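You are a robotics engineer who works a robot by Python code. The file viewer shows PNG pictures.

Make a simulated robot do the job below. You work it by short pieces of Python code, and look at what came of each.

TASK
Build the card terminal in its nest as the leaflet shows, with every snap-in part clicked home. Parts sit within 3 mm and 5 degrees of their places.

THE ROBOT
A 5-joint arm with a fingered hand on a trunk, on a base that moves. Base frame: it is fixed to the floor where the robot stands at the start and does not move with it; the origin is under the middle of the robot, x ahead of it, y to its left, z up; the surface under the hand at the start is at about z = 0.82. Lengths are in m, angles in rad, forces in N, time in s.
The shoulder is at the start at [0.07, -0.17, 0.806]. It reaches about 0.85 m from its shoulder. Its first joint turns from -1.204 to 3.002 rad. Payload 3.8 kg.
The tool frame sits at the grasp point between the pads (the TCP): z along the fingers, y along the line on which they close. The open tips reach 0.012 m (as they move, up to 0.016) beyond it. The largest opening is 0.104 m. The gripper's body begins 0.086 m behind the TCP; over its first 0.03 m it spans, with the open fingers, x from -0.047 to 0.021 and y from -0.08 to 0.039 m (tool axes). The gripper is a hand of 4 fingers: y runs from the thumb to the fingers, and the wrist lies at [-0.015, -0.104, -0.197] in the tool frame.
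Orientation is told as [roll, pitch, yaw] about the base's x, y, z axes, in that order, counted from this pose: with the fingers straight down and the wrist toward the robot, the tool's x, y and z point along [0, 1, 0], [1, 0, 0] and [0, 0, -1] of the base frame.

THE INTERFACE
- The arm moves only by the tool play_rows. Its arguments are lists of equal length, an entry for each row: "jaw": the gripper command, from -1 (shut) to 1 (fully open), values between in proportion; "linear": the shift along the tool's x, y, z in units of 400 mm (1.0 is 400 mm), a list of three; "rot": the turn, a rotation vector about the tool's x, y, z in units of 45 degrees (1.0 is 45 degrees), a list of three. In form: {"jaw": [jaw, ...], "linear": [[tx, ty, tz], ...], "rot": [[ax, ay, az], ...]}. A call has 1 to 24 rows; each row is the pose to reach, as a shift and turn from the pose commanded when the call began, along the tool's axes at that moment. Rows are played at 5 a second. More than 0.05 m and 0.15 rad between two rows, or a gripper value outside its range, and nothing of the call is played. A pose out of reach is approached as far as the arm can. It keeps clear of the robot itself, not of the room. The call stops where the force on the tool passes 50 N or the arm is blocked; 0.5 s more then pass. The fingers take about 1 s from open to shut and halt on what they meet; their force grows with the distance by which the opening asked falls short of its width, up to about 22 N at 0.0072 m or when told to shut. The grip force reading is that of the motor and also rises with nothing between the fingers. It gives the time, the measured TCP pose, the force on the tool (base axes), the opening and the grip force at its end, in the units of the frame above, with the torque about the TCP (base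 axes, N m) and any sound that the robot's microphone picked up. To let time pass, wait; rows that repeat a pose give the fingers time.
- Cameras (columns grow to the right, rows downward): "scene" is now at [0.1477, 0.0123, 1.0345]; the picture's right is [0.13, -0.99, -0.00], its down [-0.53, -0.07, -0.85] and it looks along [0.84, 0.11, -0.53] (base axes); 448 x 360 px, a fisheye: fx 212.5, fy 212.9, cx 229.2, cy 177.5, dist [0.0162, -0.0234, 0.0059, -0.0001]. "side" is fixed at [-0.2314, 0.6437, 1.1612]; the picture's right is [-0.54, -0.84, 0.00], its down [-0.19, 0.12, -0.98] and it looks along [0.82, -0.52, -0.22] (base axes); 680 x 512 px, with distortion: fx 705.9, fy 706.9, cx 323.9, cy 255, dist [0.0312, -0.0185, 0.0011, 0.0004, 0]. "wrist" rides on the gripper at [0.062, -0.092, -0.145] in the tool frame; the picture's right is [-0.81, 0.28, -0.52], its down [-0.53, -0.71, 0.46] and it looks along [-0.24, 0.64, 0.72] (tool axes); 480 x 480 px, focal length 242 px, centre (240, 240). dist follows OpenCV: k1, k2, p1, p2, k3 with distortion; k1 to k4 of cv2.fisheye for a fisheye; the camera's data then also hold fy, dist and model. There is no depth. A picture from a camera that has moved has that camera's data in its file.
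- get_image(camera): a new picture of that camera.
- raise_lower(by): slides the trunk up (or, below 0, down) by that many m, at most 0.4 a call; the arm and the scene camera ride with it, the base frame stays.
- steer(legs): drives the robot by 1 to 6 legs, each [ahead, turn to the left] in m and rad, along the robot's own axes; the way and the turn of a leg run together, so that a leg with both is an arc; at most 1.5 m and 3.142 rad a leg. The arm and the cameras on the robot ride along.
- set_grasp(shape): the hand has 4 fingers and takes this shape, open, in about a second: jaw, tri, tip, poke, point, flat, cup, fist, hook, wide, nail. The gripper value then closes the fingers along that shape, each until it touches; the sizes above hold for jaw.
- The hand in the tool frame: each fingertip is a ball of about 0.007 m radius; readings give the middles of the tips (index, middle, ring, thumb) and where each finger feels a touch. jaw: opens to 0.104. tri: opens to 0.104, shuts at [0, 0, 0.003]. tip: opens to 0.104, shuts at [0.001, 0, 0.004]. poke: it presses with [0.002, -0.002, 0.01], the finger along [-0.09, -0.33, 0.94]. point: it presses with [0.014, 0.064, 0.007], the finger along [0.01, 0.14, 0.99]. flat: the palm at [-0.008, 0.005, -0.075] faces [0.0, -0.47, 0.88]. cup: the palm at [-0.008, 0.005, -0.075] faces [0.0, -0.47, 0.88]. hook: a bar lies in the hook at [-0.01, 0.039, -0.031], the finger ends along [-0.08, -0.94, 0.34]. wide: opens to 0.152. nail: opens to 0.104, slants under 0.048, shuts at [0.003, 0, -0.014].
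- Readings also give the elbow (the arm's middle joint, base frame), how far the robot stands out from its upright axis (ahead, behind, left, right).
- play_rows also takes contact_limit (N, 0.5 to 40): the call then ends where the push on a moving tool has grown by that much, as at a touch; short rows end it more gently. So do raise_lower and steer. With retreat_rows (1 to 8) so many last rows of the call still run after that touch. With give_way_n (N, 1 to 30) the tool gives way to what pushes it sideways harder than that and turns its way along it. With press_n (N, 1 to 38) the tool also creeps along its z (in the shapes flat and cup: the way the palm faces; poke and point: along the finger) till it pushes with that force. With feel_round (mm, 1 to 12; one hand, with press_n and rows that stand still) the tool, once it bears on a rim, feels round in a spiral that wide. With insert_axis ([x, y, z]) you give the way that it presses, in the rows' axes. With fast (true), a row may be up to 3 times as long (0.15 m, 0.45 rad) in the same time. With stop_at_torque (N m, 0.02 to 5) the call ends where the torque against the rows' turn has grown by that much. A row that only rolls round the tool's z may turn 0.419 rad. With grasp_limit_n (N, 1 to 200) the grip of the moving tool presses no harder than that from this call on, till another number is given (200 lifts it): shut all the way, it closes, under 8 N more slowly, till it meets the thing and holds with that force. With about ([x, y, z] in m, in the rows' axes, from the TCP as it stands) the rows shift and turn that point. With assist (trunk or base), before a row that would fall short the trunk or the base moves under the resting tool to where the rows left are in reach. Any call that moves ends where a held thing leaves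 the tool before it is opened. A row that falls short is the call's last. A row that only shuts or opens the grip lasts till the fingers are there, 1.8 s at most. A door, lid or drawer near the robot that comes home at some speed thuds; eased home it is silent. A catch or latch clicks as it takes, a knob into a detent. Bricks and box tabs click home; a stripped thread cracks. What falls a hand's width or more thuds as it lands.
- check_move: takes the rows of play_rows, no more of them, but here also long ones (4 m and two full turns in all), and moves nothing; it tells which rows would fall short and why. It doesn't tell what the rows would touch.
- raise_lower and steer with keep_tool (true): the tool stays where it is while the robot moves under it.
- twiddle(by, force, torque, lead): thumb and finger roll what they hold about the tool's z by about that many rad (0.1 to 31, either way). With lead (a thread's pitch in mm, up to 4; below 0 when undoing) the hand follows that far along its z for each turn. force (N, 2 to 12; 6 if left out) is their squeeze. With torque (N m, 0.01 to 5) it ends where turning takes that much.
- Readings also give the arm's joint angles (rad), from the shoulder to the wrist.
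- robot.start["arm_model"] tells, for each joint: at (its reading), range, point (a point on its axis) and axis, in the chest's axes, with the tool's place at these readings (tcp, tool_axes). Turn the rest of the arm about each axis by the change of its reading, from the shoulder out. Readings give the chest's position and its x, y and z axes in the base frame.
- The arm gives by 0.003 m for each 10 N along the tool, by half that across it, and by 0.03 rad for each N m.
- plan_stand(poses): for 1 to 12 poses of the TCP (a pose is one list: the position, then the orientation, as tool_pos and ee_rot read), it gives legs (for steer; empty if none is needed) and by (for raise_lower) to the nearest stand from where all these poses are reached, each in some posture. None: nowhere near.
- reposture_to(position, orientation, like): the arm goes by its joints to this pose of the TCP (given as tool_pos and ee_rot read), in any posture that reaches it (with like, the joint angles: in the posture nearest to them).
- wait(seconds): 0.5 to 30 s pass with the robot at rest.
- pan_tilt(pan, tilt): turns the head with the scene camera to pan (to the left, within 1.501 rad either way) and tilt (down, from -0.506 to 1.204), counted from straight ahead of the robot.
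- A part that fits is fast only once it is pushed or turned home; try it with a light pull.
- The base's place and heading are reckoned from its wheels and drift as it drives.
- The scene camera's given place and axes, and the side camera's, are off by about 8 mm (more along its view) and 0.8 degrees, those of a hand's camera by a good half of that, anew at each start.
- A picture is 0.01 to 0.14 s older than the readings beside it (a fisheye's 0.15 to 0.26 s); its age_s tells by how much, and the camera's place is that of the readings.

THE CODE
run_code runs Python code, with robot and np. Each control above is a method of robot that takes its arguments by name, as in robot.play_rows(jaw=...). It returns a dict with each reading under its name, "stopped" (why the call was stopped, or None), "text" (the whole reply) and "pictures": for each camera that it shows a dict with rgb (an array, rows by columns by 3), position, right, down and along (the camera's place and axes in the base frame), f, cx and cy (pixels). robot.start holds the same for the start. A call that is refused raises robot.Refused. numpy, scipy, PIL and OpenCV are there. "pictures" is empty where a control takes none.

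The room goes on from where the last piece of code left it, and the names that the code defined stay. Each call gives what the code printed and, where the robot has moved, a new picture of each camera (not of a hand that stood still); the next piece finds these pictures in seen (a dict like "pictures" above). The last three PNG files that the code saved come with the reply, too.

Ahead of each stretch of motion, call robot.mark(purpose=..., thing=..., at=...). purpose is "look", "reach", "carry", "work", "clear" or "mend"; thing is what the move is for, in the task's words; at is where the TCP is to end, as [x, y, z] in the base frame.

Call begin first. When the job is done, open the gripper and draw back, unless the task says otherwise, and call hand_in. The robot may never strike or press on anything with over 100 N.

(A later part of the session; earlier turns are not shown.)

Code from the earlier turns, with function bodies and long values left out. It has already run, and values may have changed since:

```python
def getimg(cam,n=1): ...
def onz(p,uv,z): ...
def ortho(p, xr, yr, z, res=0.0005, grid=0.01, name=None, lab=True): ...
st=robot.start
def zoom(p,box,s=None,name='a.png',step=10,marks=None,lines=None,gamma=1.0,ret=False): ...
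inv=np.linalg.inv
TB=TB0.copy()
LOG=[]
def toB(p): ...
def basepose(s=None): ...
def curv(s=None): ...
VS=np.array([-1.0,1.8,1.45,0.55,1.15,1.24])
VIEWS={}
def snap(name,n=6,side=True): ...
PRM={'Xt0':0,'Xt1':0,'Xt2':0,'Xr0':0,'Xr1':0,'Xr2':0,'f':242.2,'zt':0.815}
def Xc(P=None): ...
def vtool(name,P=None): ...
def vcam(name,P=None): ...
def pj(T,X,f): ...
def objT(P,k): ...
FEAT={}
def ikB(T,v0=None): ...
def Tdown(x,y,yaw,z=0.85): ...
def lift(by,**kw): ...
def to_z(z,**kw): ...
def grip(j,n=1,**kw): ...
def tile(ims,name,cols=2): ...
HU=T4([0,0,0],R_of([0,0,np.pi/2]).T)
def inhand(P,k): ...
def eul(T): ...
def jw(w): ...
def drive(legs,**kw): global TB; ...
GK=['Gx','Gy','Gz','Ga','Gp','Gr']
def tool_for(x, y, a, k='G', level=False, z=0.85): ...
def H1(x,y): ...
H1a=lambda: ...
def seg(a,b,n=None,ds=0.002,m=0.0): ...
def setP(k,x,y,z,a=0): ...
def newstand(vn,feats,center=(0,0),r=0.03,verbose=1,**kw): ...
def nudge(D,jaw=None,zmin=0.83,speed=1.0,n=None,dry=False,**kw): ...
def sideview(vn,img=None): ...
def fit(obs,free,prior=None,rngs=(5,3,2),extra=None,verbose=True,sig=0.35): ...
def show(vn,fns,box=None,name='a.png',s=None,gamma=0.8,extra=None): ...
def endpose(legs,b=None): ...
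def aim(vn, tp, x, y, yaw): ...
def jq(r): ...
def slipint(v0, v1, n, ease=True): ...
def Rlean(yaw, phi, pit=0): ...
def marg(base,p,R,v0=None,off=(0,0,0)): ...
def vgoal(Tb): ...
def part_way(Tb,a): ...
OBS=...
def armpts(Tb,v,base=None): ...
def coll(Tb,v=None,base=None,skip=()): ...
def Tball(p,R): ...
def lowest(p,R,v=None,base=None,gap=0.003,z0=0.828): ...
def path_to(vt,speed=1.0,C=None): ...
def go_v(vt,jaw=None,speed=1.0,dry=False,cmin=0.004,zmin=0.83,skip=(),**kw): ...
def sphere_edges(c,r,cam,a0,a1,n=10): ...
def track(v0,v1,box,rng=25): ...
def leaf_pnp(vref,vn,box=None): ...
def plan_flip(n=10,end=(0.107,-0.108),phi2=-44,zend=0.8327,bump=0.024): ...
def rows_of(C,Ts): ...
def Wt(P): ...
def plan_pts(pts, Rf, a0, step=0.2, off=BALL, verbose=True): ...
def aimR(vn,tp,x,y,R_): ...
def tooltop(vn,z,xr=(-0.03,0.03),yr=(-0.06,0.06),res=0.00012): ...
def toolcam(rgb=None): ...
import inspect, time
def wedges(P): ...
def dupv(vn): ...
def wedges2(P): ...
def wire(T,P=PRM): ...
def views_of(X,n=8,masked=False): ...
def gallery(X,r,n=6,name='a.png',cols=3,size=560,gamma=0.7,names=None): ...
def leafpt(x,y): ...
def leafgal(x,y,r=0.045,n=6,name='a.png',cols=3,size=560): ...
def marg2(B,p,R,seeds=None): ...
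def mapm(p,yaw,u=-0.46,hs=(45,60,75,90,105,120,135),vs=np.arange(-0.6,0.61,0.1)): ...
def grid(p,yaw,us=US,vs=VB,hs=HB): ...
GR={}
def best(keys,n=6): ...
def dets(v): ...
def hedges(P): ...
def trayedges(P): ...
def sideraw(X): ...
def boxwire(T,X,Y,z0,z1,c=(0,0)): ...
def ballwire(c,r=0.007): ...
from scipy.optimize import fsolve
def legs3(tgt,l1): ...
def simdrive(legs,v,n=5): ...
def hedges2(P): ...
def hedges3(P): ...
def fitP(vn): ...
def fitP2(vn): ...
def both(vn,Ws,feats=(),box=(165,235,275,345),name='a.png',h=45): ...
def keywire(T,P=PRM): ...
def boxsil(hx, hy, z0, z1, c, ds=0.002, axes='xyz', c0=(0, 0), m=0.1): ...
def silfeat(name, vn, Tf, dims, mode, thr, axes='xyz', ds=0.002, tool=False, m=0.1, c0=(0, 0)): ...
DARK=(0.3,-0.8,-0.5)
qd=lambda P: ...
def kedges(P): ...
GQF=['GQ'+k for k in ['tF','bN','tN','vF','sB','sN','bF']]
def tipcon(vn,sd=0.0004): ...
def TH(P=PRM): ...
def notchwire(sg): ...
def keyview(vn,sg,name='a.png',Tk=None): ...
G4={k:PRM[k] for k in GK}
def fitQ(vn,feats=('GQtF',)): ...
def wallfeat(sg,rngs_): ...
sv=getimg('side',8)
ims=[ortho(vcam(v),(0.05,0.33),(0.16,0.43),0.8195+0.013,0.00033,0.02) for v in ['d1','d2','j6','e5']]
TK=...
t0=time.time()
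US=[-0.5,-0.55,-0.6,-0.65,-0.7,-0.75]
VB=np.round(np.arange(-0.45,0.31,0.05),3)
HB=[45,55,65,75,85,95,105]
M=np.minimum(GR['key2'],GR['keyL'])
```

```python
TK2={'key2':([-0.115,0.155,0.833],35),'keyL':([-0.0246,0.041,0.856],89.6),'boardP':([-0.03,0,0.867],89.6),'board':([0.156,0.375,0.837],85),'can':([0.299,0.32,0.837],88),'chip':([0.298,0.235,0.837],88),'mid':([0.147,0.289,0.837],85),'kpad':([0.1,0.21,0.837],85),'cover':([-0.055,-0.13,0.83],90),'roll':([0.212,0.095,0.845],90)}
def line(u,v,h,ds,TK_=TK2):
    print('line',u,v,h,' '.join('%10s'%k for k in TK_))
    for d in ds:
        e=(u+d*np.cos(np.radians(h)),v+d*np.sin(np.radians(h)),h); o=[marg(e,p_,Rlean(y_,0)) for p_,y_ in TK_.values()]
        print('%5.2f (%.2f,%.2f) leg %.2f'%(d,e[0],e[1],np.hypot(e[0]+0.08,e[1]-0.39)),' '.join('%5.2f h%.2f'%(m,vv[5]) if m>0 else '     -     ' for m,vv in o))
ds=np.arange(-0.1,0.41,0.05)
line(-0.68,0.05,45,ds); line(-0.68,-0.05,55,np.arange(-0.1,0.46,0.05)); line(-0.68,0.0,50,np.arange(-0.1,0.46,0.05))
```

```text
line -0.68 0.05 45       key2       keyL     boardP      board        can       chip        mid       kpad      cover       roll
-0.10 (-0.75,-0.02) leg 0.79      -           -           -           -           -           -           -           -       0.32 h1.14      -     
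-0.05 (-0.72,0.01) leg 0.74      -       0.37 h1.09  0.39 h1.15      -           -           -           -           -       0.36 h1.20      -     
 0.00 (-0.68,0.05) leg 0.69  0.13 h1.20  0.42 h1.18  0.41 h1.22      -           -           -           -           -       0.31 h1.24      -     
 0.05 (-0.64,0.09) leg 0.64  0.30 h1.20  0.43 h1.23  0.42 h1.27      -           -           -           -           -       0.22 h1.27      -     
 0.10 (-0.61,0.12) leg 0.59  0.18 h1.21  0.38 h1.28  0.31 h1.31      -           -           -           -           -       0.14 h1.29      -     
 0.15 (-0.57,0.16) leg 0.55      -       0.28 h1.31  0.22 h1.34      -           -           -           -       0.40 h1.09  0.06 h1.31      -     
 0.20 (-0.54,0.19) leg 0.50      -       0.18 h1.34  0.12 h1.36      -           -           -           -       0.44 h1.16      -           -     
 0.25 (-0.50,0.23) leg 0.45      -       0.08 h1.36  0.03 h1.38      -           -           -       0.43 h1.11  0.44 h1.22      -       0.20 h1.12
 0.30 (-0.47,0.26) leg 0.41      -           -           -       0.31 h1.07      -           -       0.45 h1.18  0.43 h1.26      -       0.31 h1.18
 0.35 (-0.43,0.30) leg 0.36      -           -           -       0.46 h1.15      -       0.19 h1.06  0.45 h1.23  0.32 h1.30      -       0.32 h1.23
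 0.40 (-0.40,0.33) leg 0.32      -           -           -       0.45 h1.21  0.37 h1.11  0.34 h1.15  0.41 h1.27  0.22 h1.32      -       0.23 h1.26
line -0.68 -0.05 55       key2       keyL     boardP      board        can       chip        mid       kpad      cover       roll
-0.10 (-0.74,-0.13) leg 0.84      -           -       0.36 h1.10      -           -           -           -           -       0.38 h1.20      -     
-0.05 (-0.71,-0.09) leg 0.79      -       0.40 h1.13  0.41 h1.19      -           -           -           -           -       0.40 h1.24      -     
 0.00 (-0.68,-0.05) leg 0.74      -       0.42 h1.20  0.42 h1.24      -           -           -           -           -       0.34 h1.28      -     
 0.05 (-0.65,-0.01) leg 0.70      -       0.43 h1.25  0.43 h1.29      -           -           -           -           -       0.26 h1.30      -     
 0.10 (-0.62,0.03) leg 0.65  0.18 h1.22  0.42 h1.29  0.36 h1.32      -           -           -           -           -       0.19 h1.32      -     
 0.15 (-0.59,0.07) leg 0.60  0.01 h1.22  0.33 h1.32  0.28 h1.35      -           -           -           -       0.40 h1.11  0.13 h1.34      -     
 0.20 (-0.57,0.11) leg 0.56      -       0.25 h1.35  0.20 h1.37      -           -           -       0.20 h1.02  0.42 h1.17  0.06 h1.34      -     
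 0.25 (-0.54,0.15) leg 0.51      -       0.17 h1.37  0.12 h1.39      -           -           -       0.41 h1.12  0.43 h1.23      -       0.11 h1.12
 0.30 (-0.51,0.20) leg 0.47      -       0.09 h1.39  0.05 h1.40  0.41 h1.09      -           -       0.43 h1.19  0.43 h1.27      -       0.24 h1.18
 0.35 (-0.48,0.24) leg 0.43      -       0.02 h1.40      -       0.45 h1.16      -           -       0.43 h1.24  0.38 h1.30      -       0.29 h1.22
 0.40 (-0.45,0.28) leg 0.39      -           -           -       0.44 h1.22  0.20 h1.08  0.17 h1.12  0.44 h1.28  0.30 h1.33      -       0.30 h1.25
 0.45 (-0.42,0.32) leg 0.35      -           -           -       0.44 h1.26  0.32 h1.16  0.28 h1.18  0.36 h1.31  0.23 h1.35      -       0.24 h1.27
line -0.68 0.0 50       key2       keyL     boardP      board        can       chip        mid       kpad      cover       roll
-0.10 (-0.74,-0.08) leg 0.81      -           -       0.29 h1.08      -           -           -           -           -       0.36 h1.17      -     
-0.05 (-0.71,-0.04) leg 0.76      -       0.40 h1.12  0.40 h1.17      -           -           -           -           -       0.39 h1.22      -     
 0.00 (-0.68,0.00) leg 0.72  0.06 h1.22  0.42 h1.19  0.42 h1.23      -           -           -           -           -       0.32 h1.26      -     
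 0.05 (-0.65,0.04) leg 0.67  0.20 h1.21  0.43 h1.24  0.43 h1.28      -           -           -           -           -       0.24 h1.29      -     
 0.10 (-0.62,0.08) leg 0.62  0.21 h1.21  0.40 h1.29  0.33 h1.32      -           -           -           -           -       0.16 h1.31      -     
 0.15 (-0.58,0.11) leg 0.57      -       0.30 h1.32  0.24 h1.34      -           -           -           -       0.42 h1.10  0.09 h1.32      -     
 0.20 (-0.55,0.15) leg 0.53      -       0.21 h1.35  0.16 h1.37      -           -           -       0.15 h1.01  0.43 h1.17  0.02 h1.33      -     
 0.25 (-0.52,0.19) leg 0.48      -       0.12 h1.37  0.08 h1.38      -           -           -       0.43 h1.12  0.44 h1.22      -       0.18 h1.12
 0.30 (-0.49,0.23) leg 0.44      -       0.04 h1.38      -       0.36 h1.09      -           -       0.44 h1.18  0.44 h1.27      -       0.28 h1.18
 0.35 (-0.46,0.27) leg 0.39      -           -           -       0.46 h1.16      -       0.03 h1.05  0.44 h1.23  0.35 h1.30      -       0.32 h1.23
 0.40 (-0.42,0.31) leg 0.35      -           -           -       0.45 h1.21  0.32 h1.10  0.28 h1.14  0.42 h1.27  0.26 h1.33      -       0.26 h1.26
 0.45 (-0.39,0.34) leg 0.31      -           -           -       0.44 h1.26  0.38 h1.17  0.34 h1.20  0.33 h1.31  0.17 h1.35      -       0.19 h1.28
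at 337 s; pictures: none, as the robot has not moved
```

```python
res=[]
for h in (42,45,48):
    for u in (-0.63,-0.65,-0.67):
        for v in (0.07,0.09,0.11,0.13):
            a=min(marg((u+du,v+dv,h),[-0.115,0.155,0.833],Rlean(35,0))[0] for du,dv in ((0.015,0),(-0.015,0),(0,0.015),(0,-0.015))); b_=marg((u,v,h),[-0.0246,0.041,0.856],Rlean(89.6,0))[0]
            res.append((round(min(a,b_),2),round(a,2),round(b_,2),u,v,h))
res.sort(reverse=True); print(res[:6])
B8=res[0][3:]
def legs2(tgt,L2):
    x=fsolve(lambda x:(np.array(endpose([[x[0],x[1]],[L2,x[2]]]))-np.array(tgt))*[1,1,0.01],[0.4,0.8,-1.4]); return [[x[0],x[1]],[L2,x[2]]]
lg=legs2(B8,0.2); print(lg); simdrive(lg,curv(),3)
print(marg(B8,[-0.115,0.155,0.833],Rlean(35,0)),marg(B8,[-0.0246,0.041,0.856],Rlean(89.6,0)),curv())
ims=[ortho(vcam(v),(-0.135,-0.095),(0.135,0.175),0.8195+0.011,0.00007,0.005) for v in ['k5','k12','j5']]
tile([(255*(i/255.)**0.6).astype(np.uint8) for i in ims],'a.png',3)
```

```text
[(np.float64(0.34), np.float64(0.34), np.float64(0.41), -0.67, 0.13, 42), (np.float64(0.33), np.float64(0.33), np.float64(0.41), -0.67, 0.11, 45), (np.float64(0.31), np.float64(0.31), np.float64(0.41), -0.67, 0.09, 48), (np.float64(0.29), np.float64(0.29), np.float64(0.4), -0.67, 0.13, 45), (np.float64(0.27), np.float64(0.27), np.float64(0.42), -0.65, 0.13, 42), (np.float64(0.27), np.float64(0.27), np.float64(0.42), -0.65, 0.11, 45)]
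[[np.float64(0.5445718662072365), np.float64(1.0029178521564381)], [0.2, np.float64(-1.7546820682949709)]]
[ -0.467  -0.343 104.227] hand [-0.222  0.256  0.91 ] (0.1132, 'mat', 10) corners [[-0.24, 0.02], [-0.1, -0.53], [-0.84, -0.13]]
[ -0.54   -0.177 123.382] hand [-0.505  0.469  0.91 ] (0.3451, 'mat', 10) corners [[-0.45, 0.24], [-0.13, -0.23], [-0.96, -0.1]]
[ -0.663  -0.045 142.536] hand [-0.842  0.577  0.91 ] (0.6027, 'mat', 21) corners [[-0.71, 0.38], [-0.26, 0.03], [-1.09, -0.11]]
[ -0.701   0.008 109.024] hand [-0.508  0.625  0.91 ] (0.3494, 'mat', 7) corners [[-0.51, 0.39], [-0.32, -0.15], [-1.09, 0.19]]
[-0.704  0.074 75.512] hand [-0.202  0.481  0.91 ] (0.1013, 'mat', 0) corners [[-0.33, 0.29], [-0.47, -0.27], [-0.93, 0.44]]
[-0.67  0.13 42.  ] hand [-0.026  0.192  0.91 ] (0.088, 'rack', 0) corners [[-0.24, 0.1], [-0.67, -0.28], [-0.65, 0.56]]
(np.float64(0.3653802435781252), array([-0.9728,  2.1127,  2.1207, -0.6357,  2.2121,  1.2043])) (np.float64(0.4074252628455542), array([-0.9307,  1.8992,  1.3172,  0.7424,  1.2205,  1.2065])) [-0.888   2.251   1.794  -0.169   2.201   1.2285]
at 337 s; pictures: a.png
```

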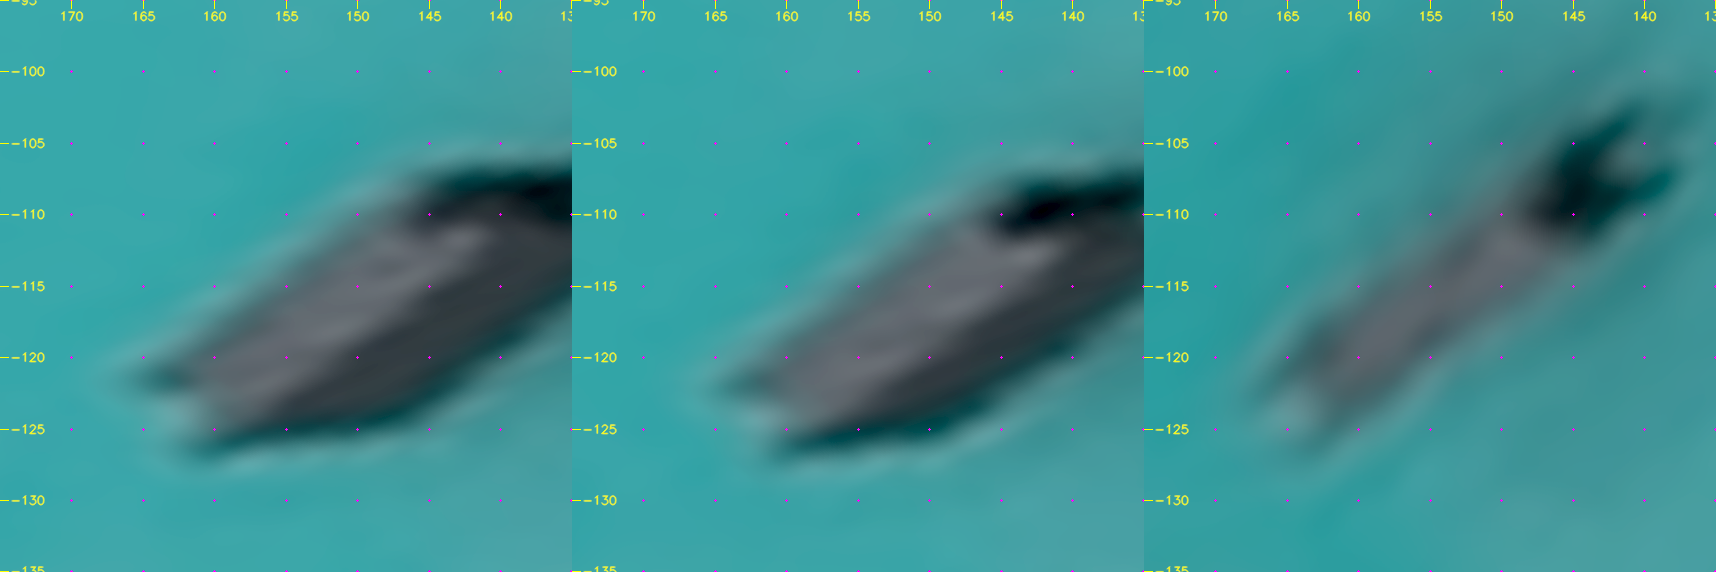

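```python
setP('Q',-0.116,0.153,0.8195,123-180)
B8=(-0.67,0.09,48)
lg=legs2(B8,0.08); print(lg); simdrive(lg,curv(),3)
robot.mark(purpose='reach',thing='side key',at=toB([-0.116,0.153,0.833]).tolist())
r=drive([lg[0]]); assert not r['stopped']
b=basepose(); 
# last leg: choose length and turn for the heading wanted
t=np.radians(B8[2])-b[2]; dvec=np.array(B8[:2])-b[:2]; L=dvec@np.array([np.cos(b[2]+t/2),np.sin(b[2]+t/2)])/np.sinc(t/2/np.pi); print(L,t,endpose([[L,t]]))
r=drive([[L,t]])
snap('l0'); sideview('l0')
```

```text
[[np.float64(0.6028795157585702), np.float64(0.9249320836883107)], [0.08, np.float64(-1.5719765447071832)]]
[ -0.466  -0.323 102.738] hand [-0.206  0.269  0.91 ] (0.1058, 'mat', 10) corners [[-0.23, 0.04], [-0.1, -0.52], [-0.83, -0.1]]
[ -0.54   -0.137 120.403] hand [-0.471  0.506  0.91 ] (0.3139, 'mat', 10) corners [[-0.42, 0.28], [-0.14, -0.22], [-0.96, -0.03]]
[ -0.666   0.018 138.068] hand [-0.796  0.652  0.91 ] (0.568, 'mat', 21) corners [[-0.68, 0.45], [-0.26, 0.07], [-1.1, -0.01]]
[ -0.681   0.04  108.045] hand [-0.476  0.654  0.91 ] (0.3203, 'mat', 7) corners [[-0.48, 0.42], [-0.3, -0.12], [-1.07, 0.23]]
[-0.682  0.067 78.023] hand [-0.198  0.496  0.91 ] (0.1002, 'mat', 0) corners [[-0.32, 0.3], [-0.44, -0.26], [-0.92, 0.42]]
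[-0.67  0.09 48.  ] hand [-0.036  0.219  0.91 ] (0.0911, 'mat', 0) corners [[-0.24, 0.11], [-0.62, -0.32], [-0.7, 0.52]]
odometry [-666.5251   18.6402] 138.192076705264 commanded -666.1886577495177 18.087240804222525 138.0676215052798
t 340.4 stop None | tcp [-782.3  655.1  910.1] rpy [  0.06  -0.4  140.67] | F [0.1, 0.3, 0.1] M [-0.01, 0.0, -0.01] | w 0.0 gf 14.1 | base [-666.5   18.6] 136.85 chest 1.2291
   >> cut short: leg 1
0.07913750275199594 -1.5507409590733474 (np.float64(-0.6695485162206093), np.float64(0.09001912372349682), np.float64(48.00000000000001))
odometry [-666.4279   86.3667] 44.63541410450098 commanded -669.5485162206093 90.01912372349682 48.00000000000001
t 344.5 stop None | tcp [-29.  201.2 910.6] rpy [ 0.11 -0.29 50.52] | F [0.1, 0.0, -0.5] M [0.04, 0.04, 0.01] | w 0.0 gf 13.7 | base [-666.4   86.4] 46.73 chest 1.2285
at 344 s; pictures: scene, wrist, side
```

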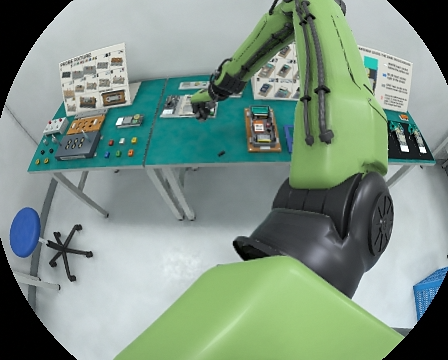

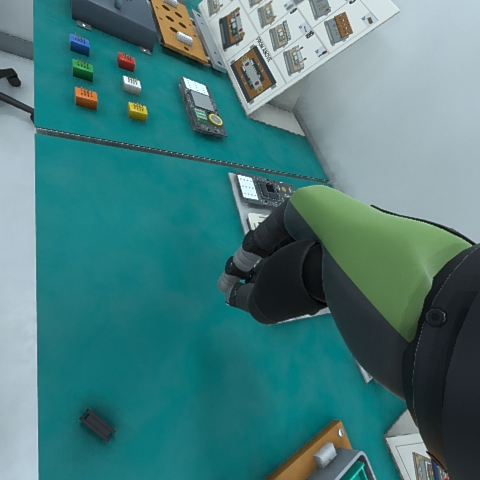

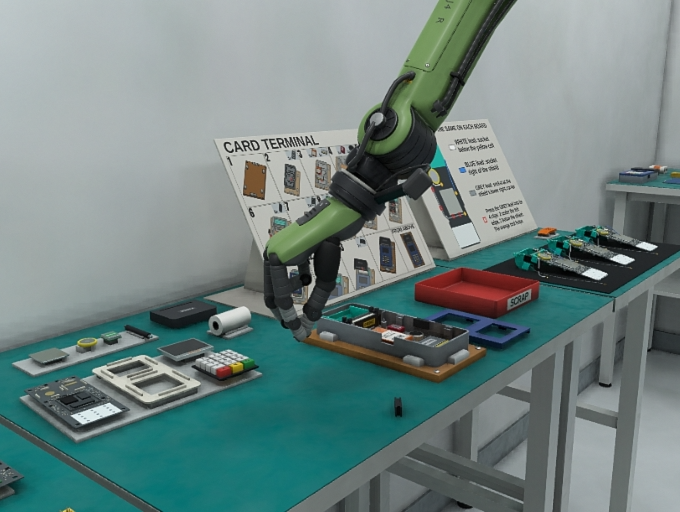

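```python
print([s['text'] for t_,s in LOG if t_=='steer'][-2])
f_=silfeat('Qsil','l0',lambda P:objT(P,'Q'),qd,DARK,6,'xz',0.0015)
FEAT['edge2']=((lambda P: seg((P['Ex']+P['Ea']*0.42,0.42,0.8195),(P['Ex']+P['Ea']*0.13,0.13,0.8195),40)),FEAT['edge'][1],FEAT['edge'][2])
LF0=['edge2','nL','sFL','nFl',f_]
newstand('l0',LF0)
show('l0',LF0+['rim1i'],(0,120,400,480),'a.png');
```

```text
time: 340.4
tool_pos: [-0.487, 0.4502, 0.9098]
ee_rot: [0.001, -0.007, 2.827]
ft_force: [0.1, 0.3, 0.1]
moment: [-0.01, 0.0, -0.01]
gripper_width: 0.0
grip_force: 14.1
shape: tri
fingertips: [[0.0088, 0.0044, 0.0037], [-0.0099, 0.0027, 0.0031], [-0.0249, -0.0041, -0.0651], [0.0, 0.0004, 0.0018]]
joint angles: [-0.888, 2.248, 0.0, 1.794, 0.0, -0.169, 2.197]
elbow: [-0.2199, 0.3971, 1.3424]
trunk travel left (down, up): [-0.681, 0.259]
robot x, y, heading: [-0.1469, -0.1021, 2.764]
stands out: [0.566, 0.272, 0.309, 0.507]
chest position: [-0.1482, -0.1005, 1.2291]
chest axes: [[-0.9284, 0.3716, -0.0005], [-0.3716, -0.9284, 0.0003], [-0.0004, 0.0004, 1.0]]
head pan, tilt: [-0.852, 1.051]
cut short: leg 1
coarse 21.885033306434973 [ 0. -6.  0.] 0.0
l0:edge2 38/40 0.14 | l0:nL 13/30 0.12 | l0:sFL 10/10 0.77 | l0:nFl 7/8 0.71 | l0:Qsil 27/46 0.51
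S9x=0.91(0.89)  S9y=-0.59(0.83)  S9h=0.06(0.10)
base [-665.6   91.1] 46.79
at 344 s; pictures: a.png
```

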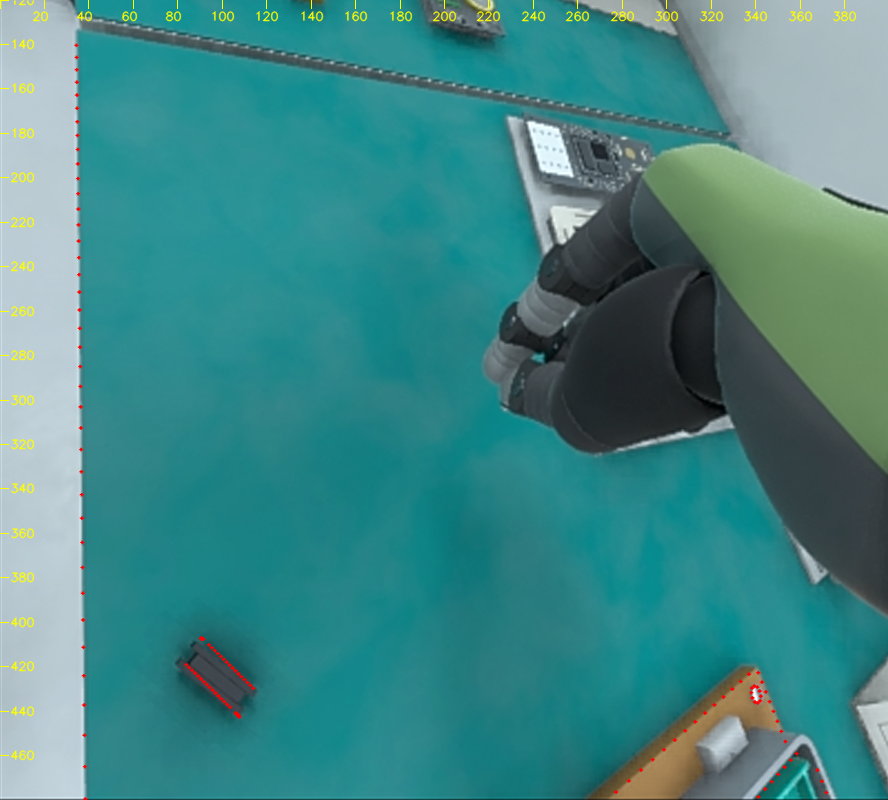

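```python
fit([('l0',f_)],['Qx','Qy','Qa'],rngs=(4,2.5,1.5))
ya=np.degrees(PRM['Qa'])+90; print(ya)
vk=ikB(inv(TB)@Tdown(PRM['Qx'],PRM['Qy'],ya,0.87)); print(vk.round(3)); Te=go_v(vk,dry=True,skip=('key2',)); print(eul(Te))
assert Te[2,3]>0.852
go_v(vk,jaw=jw(0.020),skip=('key2',))
snap('l1'); sideview('l1')
f_=silfeat('Qsil','l1',lambda P:objT(P,'Q'),qd,DARK,6,'xz',0.0015)
fit([('l1',f_)],['Qx','Qy','Qa'],rngs=(4,2.5,1.5))
print('key in tool',eul(inv(vtool('l1')@HU)@objT(PRM,'Q')))
both('l1',keywire(objT(PRM,'Q'))[:2],[f_],(175,260,265,350),h=30)
```

```text
l0:Qsil 26/46 0.62
Qx=-112.43(0.61)  Qy=147.61(0.92)  Qa=-55.43(1.02)
34.57261814686086
[-1.011  2.097  2.119 -0.696  2.273  1.252]
rows 3 z min 0.8472 max 0.8828 end 0.8472 (0.0277, 'mat', 0) every row is in reach
[-112.43  147.61  847.21] mm [180.    -0.   124.57] deg
Traceback (most recent call last):
  File "code236", line 5, in <module>
    assert Te[2,3]>0.852
           ^^^^^^^^^^^^^
AssertionError
at 344 s; pictures: scene, wrist, side
```

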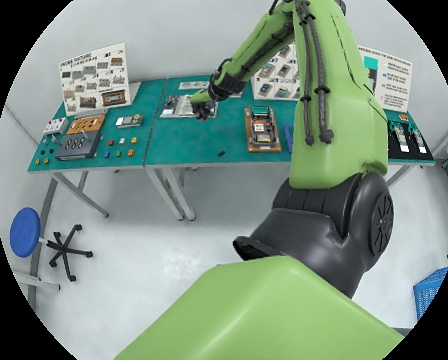

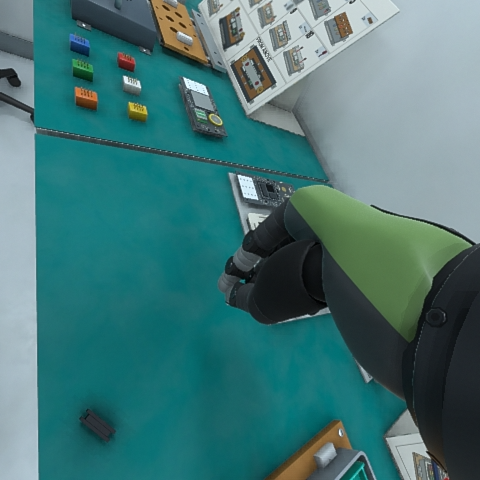

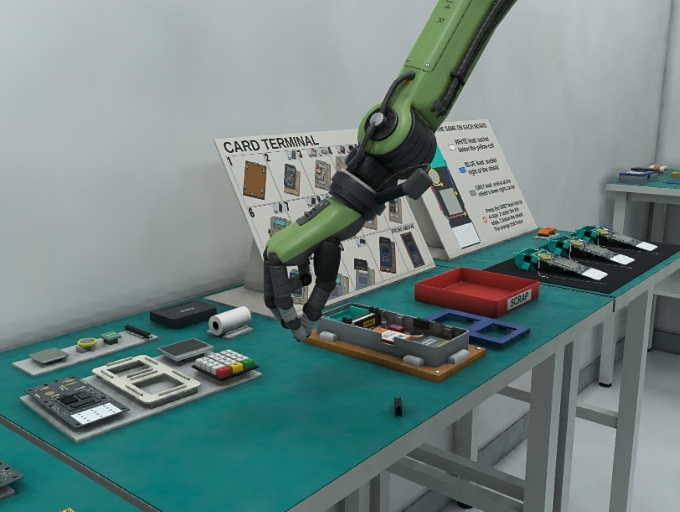

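```python
c_=onz(vcam('l0'),np.array([[97.3,424.3]]),0.8195+0.008)[0]; print(c_); PRM['Qx'],PRM['Qy']=c_[:2]
f_=silfeat('Qsil','l0',lambda P:objT(P,'Q'),qd,DARK,6,'xz',0.0015)
fit([('l0',f_)],['Qx','Qy','Qa'],{'Qx':(c_[0],0.0005),'Qy':(c_[1],0.0005)},rngs=(2.5,1.5))
ya=np.degrees(PRM['Qa'])+90
vk=ikB(inv(TB)@Tdown(PRM['Qx'],PRM['Qy'],ya,0.87)); vc=curv(); vk=vc+(vk-vc)*0.9
Te=go_v(vk,dry=True,skip=('key2',)); print(eul(Te)); assert Te[2,3]>0.852
go_v(vk,jaw=jw(0.020),skip=('key2',),speed=0.7)
snap('l1'); sideview('l1')
f_=silfeat('Qsil','l1',lambda P:objT(P,'Q'),qd,DARK,6,'xz',0.0015)
fit([('l1',f_)],['Qx','Qy','Qa'],rngs=(4,2.5,1.5))
print('key in tool',eul(inv(vtool('l1')@HU)@objT(PRM,'Q')))
both('l1',keywire(objT(PRM,'Q'))[:2],[f_],(175,260,265,350),h=30)
```

```text
[-0.117   0.1535  0.8275]
l0:Qsil 31/46 0.45
Qx=-116.84(0.21)  Qy=153.60(0.27)  Qa=-51.83(0.50)
rows 3 z min 0.8566 max 0.8874 end 0.8566 (0.0371, 'mat', 0) every row is in reach
[-107.41  159.08  856.54] mm [179.93  -0.1  129.43] deg
rows 5 z min 0.8566 max 0.8991 end 0.8566 (0.0371, 'mat', 0) every row is in reach
t 345.9 stop None | tcp [-106.   160.3  855.6] rpy [ 0.23 -0.23 39.41] | F [0.5, 0.7, -0.2] M [0.0, 0.02, 0.0] | w 0.0197 gf 0.1 | base [-665.2   91.9] 46.71 chest 1.2285
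   >> joints allow a turn about the tool's z of: [0.0, 0.0]
l1:Qsil 32/46 0.10
Qx=-116.37(0.17)  Qy=153.78(0.16)  Qa=-53.47(0.93)
key in tool [ -1.41 -12.29 -36.04] mm [-0.22 -0.24 -2.88] deg
at 346 s; pictures: scene, wrist, side, a.png
```

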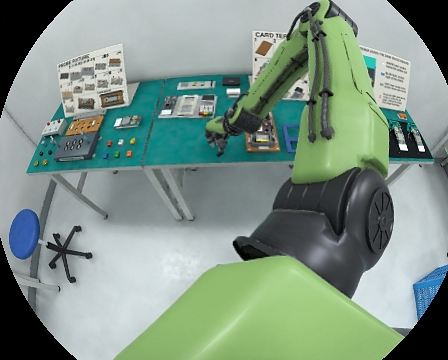

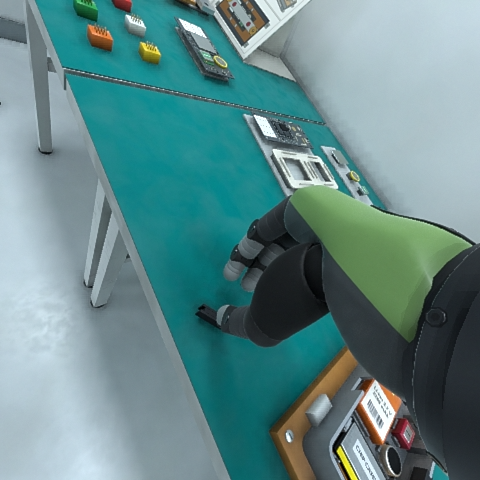

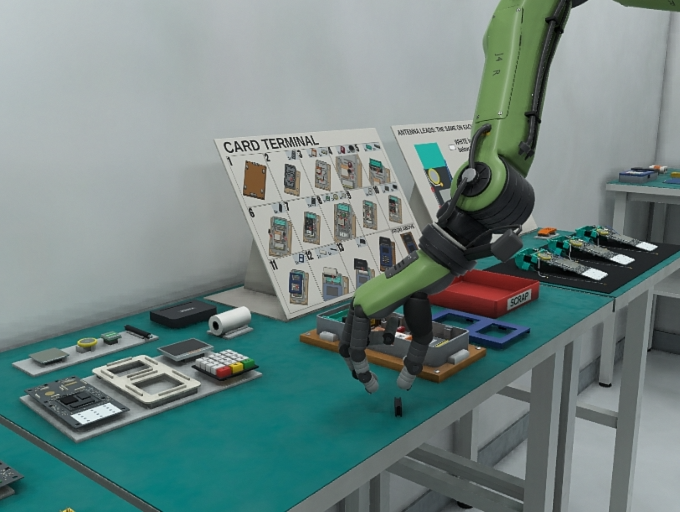

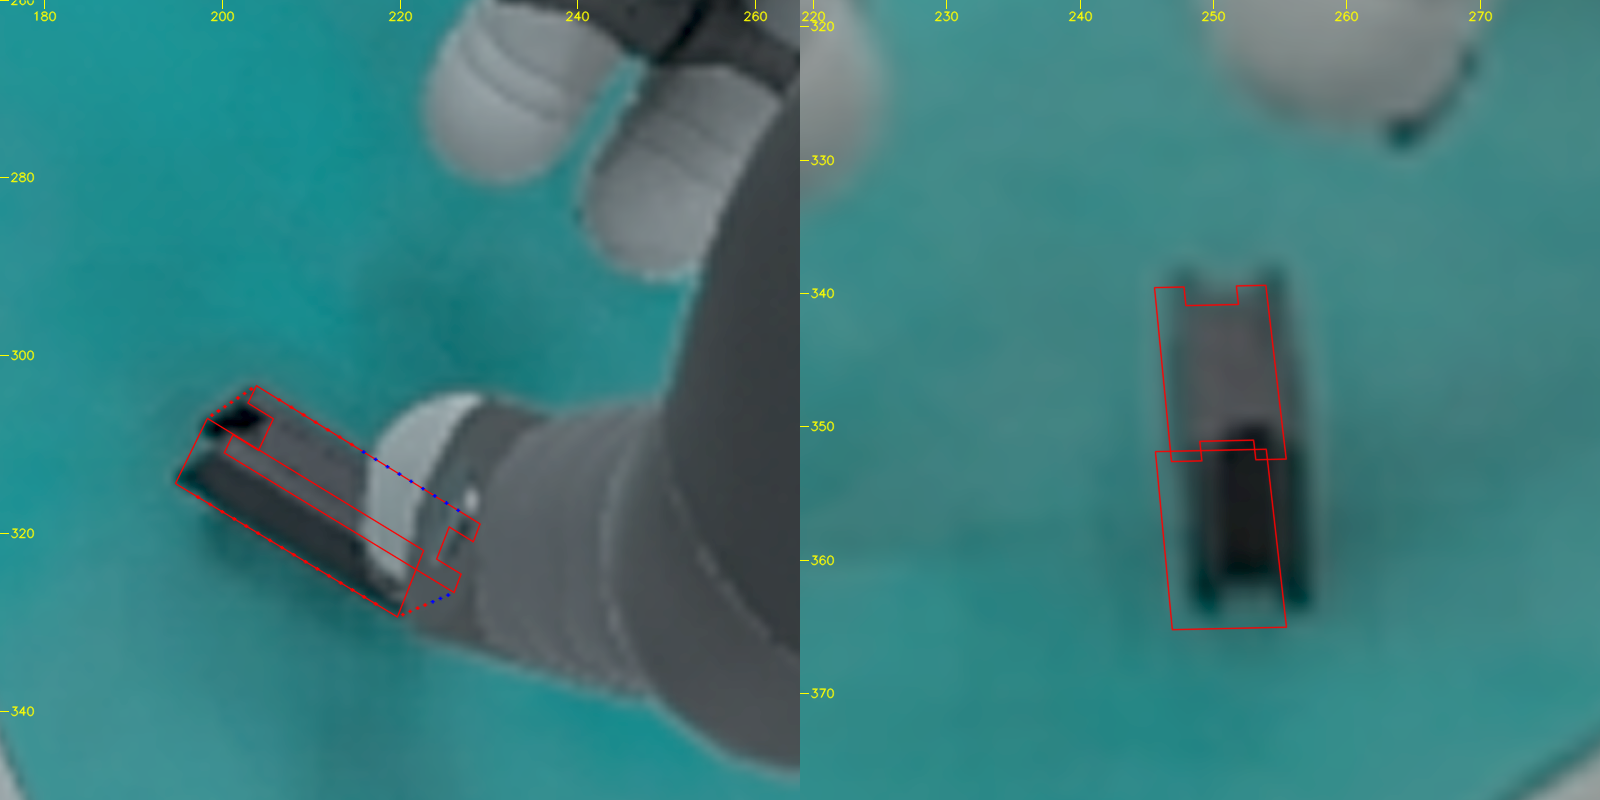

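```python
D=aim('l1',[0,-0.0008,0.003],PRM['Qx'],PRM['Qy'],36.9); dz=nudge(D,dry=True); assert dz>-0.013
nudge(D,n=2)
snap('l2'); sideview('l2')
f_=silfeat('Qsil','l2',lambda P:objT(P,'Q'),qd,DARK,6,'xz',0.0015)
fit([('l2',f_)],['Qx','Qy','Qa'],rngs=(4,2.5,1.5))
Tt=inv(vtool('l2')@HU)@objT(PRM,'Q'); print('key in tool',eul(Tt))
assert abs(Tt[0,3])<0.0015 and abs(Tt[1,3])<0.0025
to_z(0.8310,contact_limit=2.5)
grip(-1,grasp_limit_n=4)
snap('l3',n=10); sideview('l3')
PRM.update(G4)
g0={'Gx':(Tt[0,3],0.001),'Gz':(-0.0122,0.001),'Gp':(0,0.03),'Gr':(0.02,0.1),'Ga':(0,0.05)}
fit([('l3',f) for f in GQF],GK,g0,rngs=(2.5,1.5,1.2),extra=tipcon('l3'))
show('l3',GQF,(205,275,250,310),'a.png',s=28,gamma=0.5,extra=[pj(Xc(),l,PRM['f']) for l in keywire(inhand(PRM,'G'))]);
```

```text
nudge mm [-9.78 -5.96 -5.31] chest off 1.4
nudge mm [-9.78 -5.96 -5.31] chest off 1.4
t 346.7 stop None | tcp [-117.6  154.   851.3] rpy [-0.06  0.11 37.11] | F [0.4, 0.5, 1.2] M [-0.03, 0.02, -0.01] | w 0.0198 gf 0.1 | base [-665.7   91.3] 46.74 chest 1.2285
   >> joints allow a turn about the tool's z of: [0.0, 0.0]
l2:Qsil 26/46 0.28
Qx=-117.66(0.23)  Qy=152.53(0.23)  Qa=-50.49(2.06)
key in tool [  1.14  -0.9  -31.79] mm [0.12 0.05 2.39] deg
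t 348.7 stop the force on the tool changed by as much as was asked; the commanded pose is now the measured one | tcp [-116.9  153.5  833. ] rpy [ 0.06  0.11 37.11] | F [0.6, -0.5, 0.6] M [0.01, 0.0, 0.01] | w 0.0202 gf 0.2 | base [-665.9   90.9] 46.74 chest 1.2088
   >> touch: [-, -, -, [0.004, -0.0207, 0.0115]]
   >> stopped: the force on the tool changed by as much as was asked; the commanded pose is now the measured one
t 349.4 stop None | tcp [-119.7  154.3  832.1] rpy [ 0.06  0.11 37.11] | F [-0.7, -2.7, 9.1] M [-0.17, 0.13, 0.0] | w 0.0037 gf 0.1 | base [-666.3   90.8] 46.75 chest 1.2082
   >> mean force: [-0.48, -1.43, 4.71]
   >> touch: [-, -, -, [0.0022, -0.0179, 0.0138]]
   >> joints allow a turn about the tool's z of: [0.0, 0.0]
   tips [[0.0093, 0.0089, 0.0039], [-0.0087, 0.0074, 0.004], [-0.0245, -0.0065, -0.0555], [-0.001, -0.0143, 0.004]]
l3:GQtF 8/14 0.39 | l3:GQbN 5/5 0.09 | l3:GQtN 5/5 0.15 | l3:GQvF 5/5 0.09 | l3:GQsB 0/3 0.00 | l3:GQsN 1/2 0.17 | l3:GQbF 2/2 0.32
Gx=1.36(0.33)  Gy=-2.25(0.37)  Gz=-9.65(0.62)  Ga=-0.63(1.45)  Gp=0.31(1.58)  Gr=1.74(1.34)
at 349 s; pictures: scene, wrist, side, a.png
```

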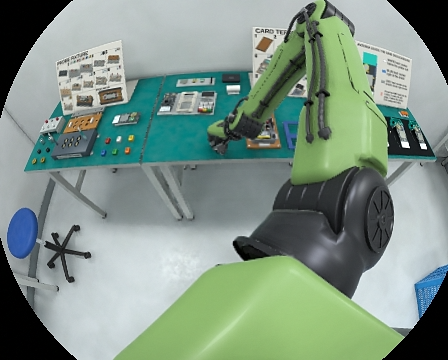

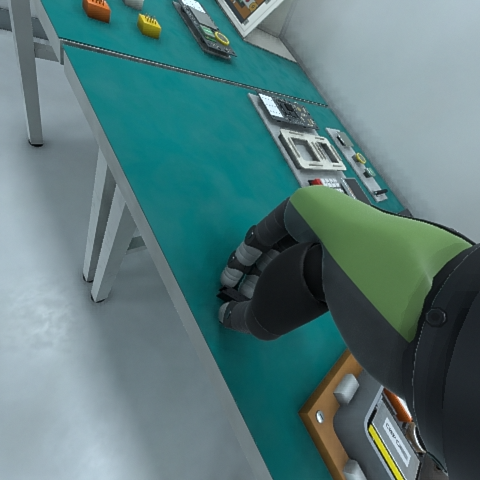

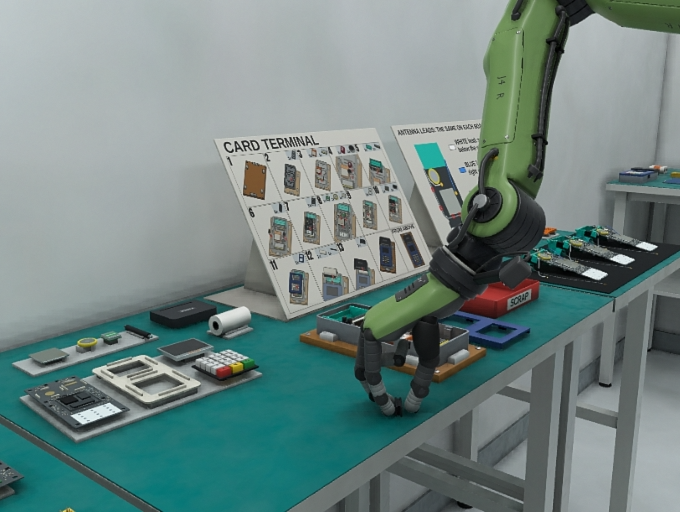

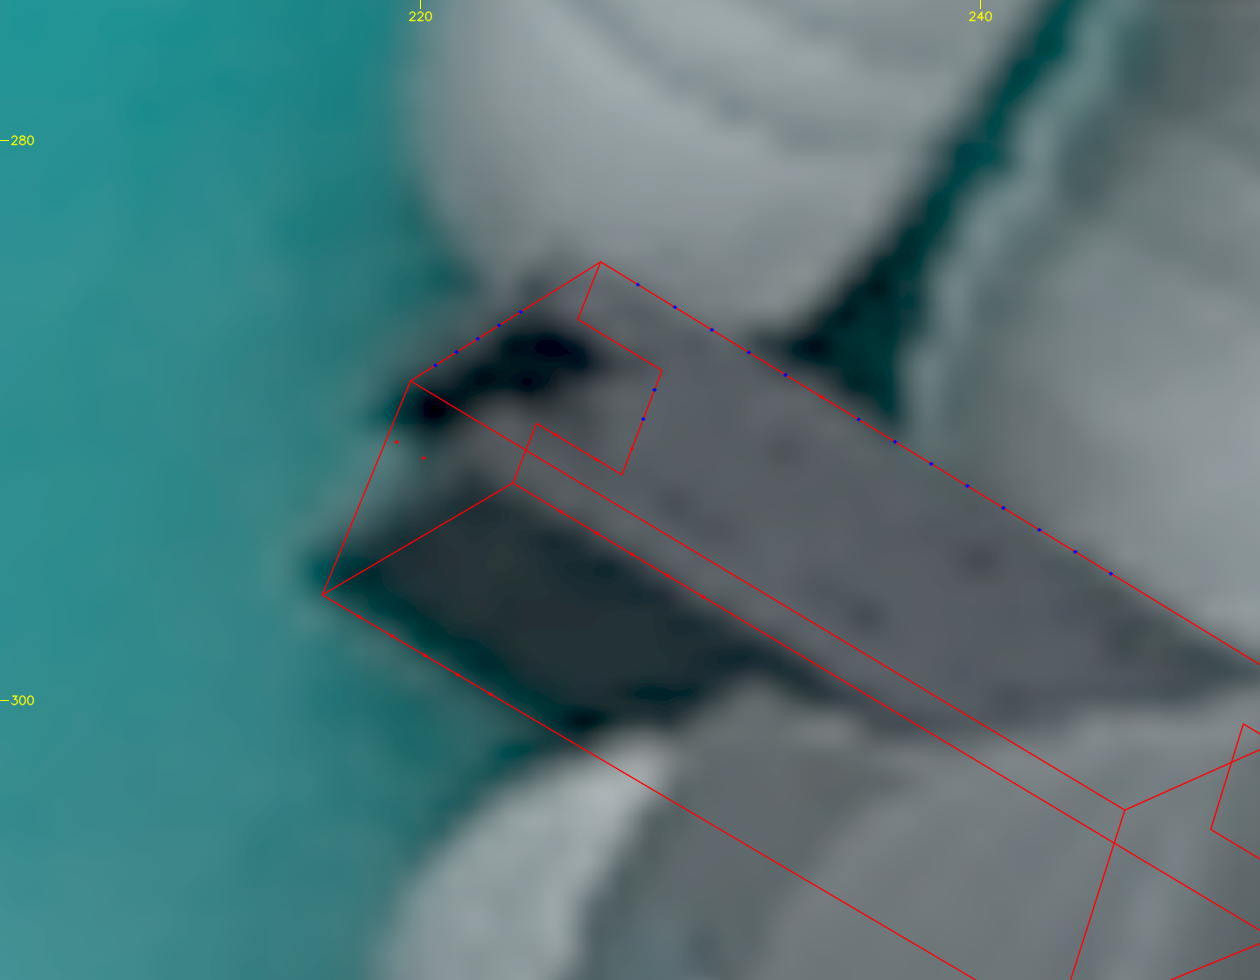

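```python
lift(0.002)
print(st['fingertips'])
if st['grip_force']<2.5: grip(-1,grasp_limit_n=4)
snap('l4',n=10); sideview('l4')
PRM.update(G4); PRM['Gx']=0.0008
g0={'Gx':(0.001,0.0015),'Gz':(-0.0122,0.001),'Gp':(0,0.03),'Gr':(0.02,0.1),'Ga':(0,0.05)}
fit([('l4',f) for f in GQF],GK,g0,rngs=(2.5,1.5,1.2),extra=tipcon('l4'))
show('l4',GQF,(205,275,250,310),'a.png',s=28,gamma=0.5,extra=[pj(Xc(),l,PRM['f']) for l in keywire(inhand(PRM,'G'))]);
```

```text
t 350.3 stop None | tcp [-117.7  153.8  833.3] rpy [-0.06  0.11 37.11] | F [0.2, 0.2, 0.5] M [0.01, -0.03, 0.01] | w 0.0 gf 3.6 | base [-666.4   90.6] 46.77 chest 1.2099
   >> touch: [[0.0089, 0.0008, 0.0044], [-0.0085, 0.001, 0.0045], -, [-0.0008, -0.0056, 0.0045]]
[[0.009, 0.0061, 0.0047], [-0.0079, 0.006, 0.0052], [-0.025, -0.0068, -0.0599], [-0.0019, -0.012, 0.0033]]
l4:GQtF 12/14 0.39 | l4:GQbN 5/5 0.31 | l4:GQtN 3/5 0.18 | l4:GQvF 5/5 0.34 | l4:GQsB 3/3 0.44 | l4:GQsN 2/2 0.40 | l4:GQbF 2/2 0.24
Gx=1.63(0.36)  Gy=-2.56(0.37)  Gz=-10.83(0.60)  Ga=-0.39(1.39)  Gp=-0.76(1.42)  Gr=0.18(1.47)
at 350 s; pictures: scene, wrist, side, a.png
```

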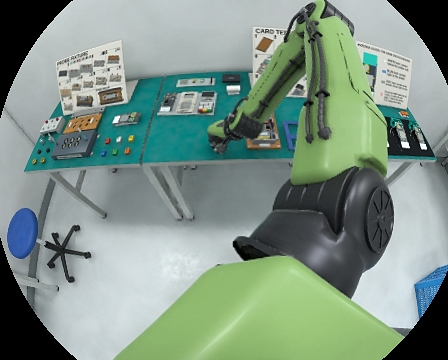

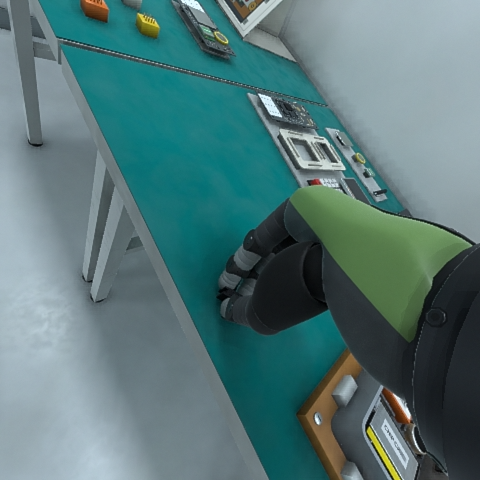

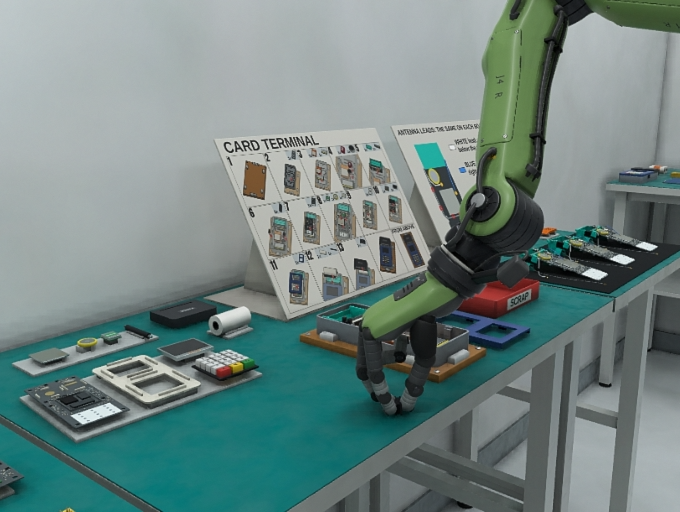

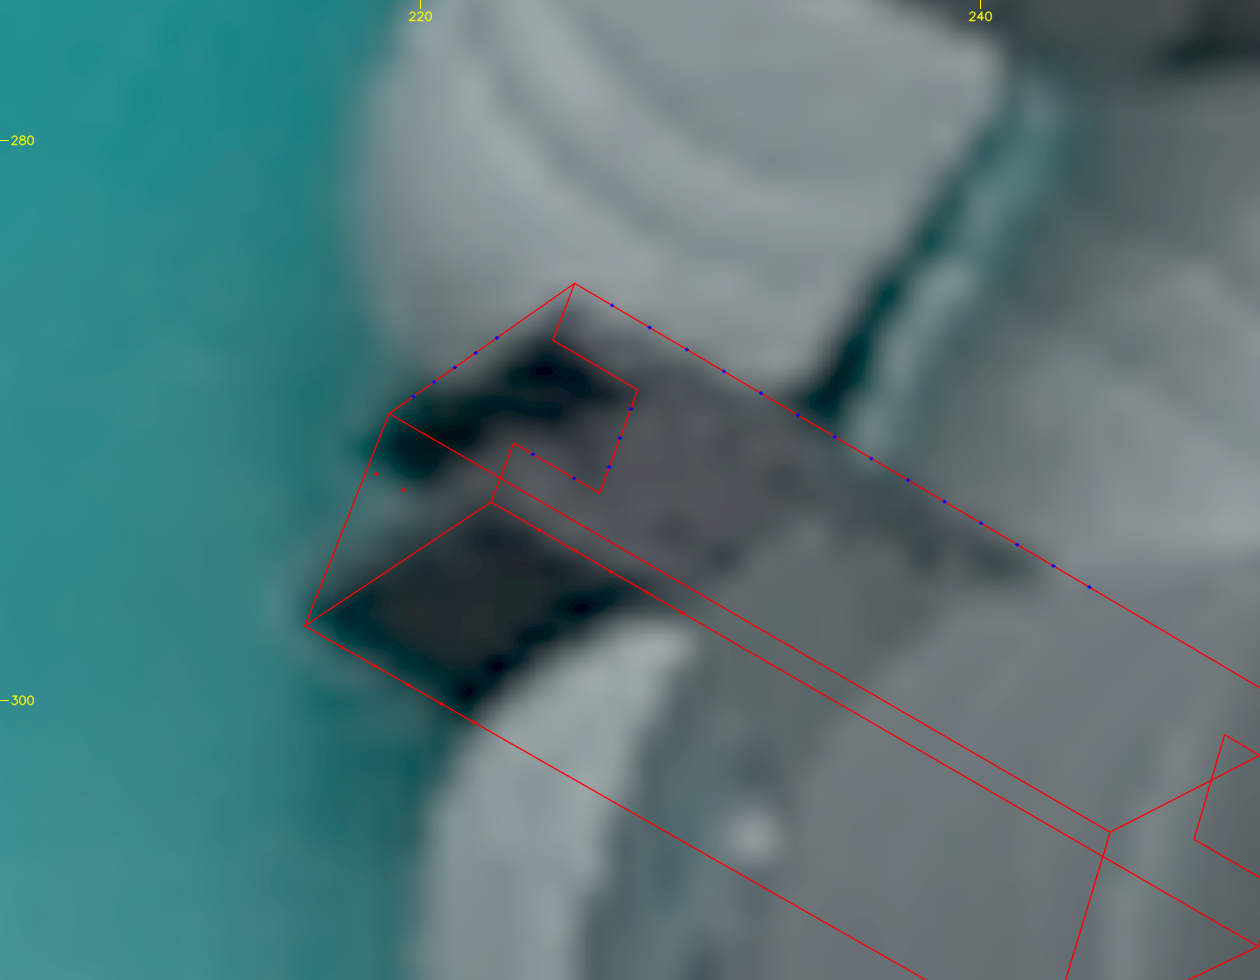

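```python
nL_=H1(-0.0246,0.0408)
robot.mark(purpose='carry',thing='side key',at=toB([nL_[0],nL_[1],0.856]).tolist())
lift(0.030)
snap('l5',n=10); sideview('l5')
fit([('l5',f) for f in GQF],GK,g0,rngs=(2,1.5,1.2),extra=tipcon('l5'))
show('l5',GQF,(205,275,250,310),'b.png',s=28,gamma=0.5,extra=[pj(Xc(),l,PRM['f']) for l in keywire(inhand(PRM,'G'))]);
both('l5',keywire(vtool('l5')@inhand(PRM,'G')),GQF,(205,270,255,320),h=25)
del OBS['key2']
Tg=tool_for(nL_[0],nL_[1],H1a(),level=False,z=0.86); vt=ikB(inv(TB)@Tg,VS); print(vt.round(2)); print(eul(go_v(vt,dry=True)))
```

```text
t 351.3 stop None | tcp [-118.   153.7  864.1] rpy [ 0.06  0.   37.11] | F [0.2, -1.0, -0.5] M [0.02, 0.04, 0.0] | w 0.0 gf 4.0 | base [-666.6   90.4] 46.78 chest 1.2405
   >> touch: [[0.0093, 0.0001, 0.0049], [-0.008, 0.0007, 0.0048], -, [-0.0007, -0.0055, 0.0049]]
l5:GQtF 6/14 0.38 | l5:GQbN 5/5 0.07 | l5:GQtN 2/5 0.13 | l5:GQvF 5/5 0.19 | l5:GQsB 0/3 0.00 | l5:GQsN 2/2 0.11 | l5:GQbF 2/2 0.11
Gx=2.34(0.37)  Gy=-2.94(0.41)  Gz=-12.70(0.68)  Ga=1.59(1.98)  Gp=0.03(1.63)  Gr=1.30(1.38)
[-0.94  1.83  1.38  0.62  1.24  1.25]
rows 9 z min 0.8470 max 0.8637 end 0.8637 (0.0022, 'housing', 10) every row is in reach
[-26.53  44.   863.72] mm [-180.     -0.    177.97] deg
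at 351 s; pictures: scene, wrist, side, b.png, a.png
```

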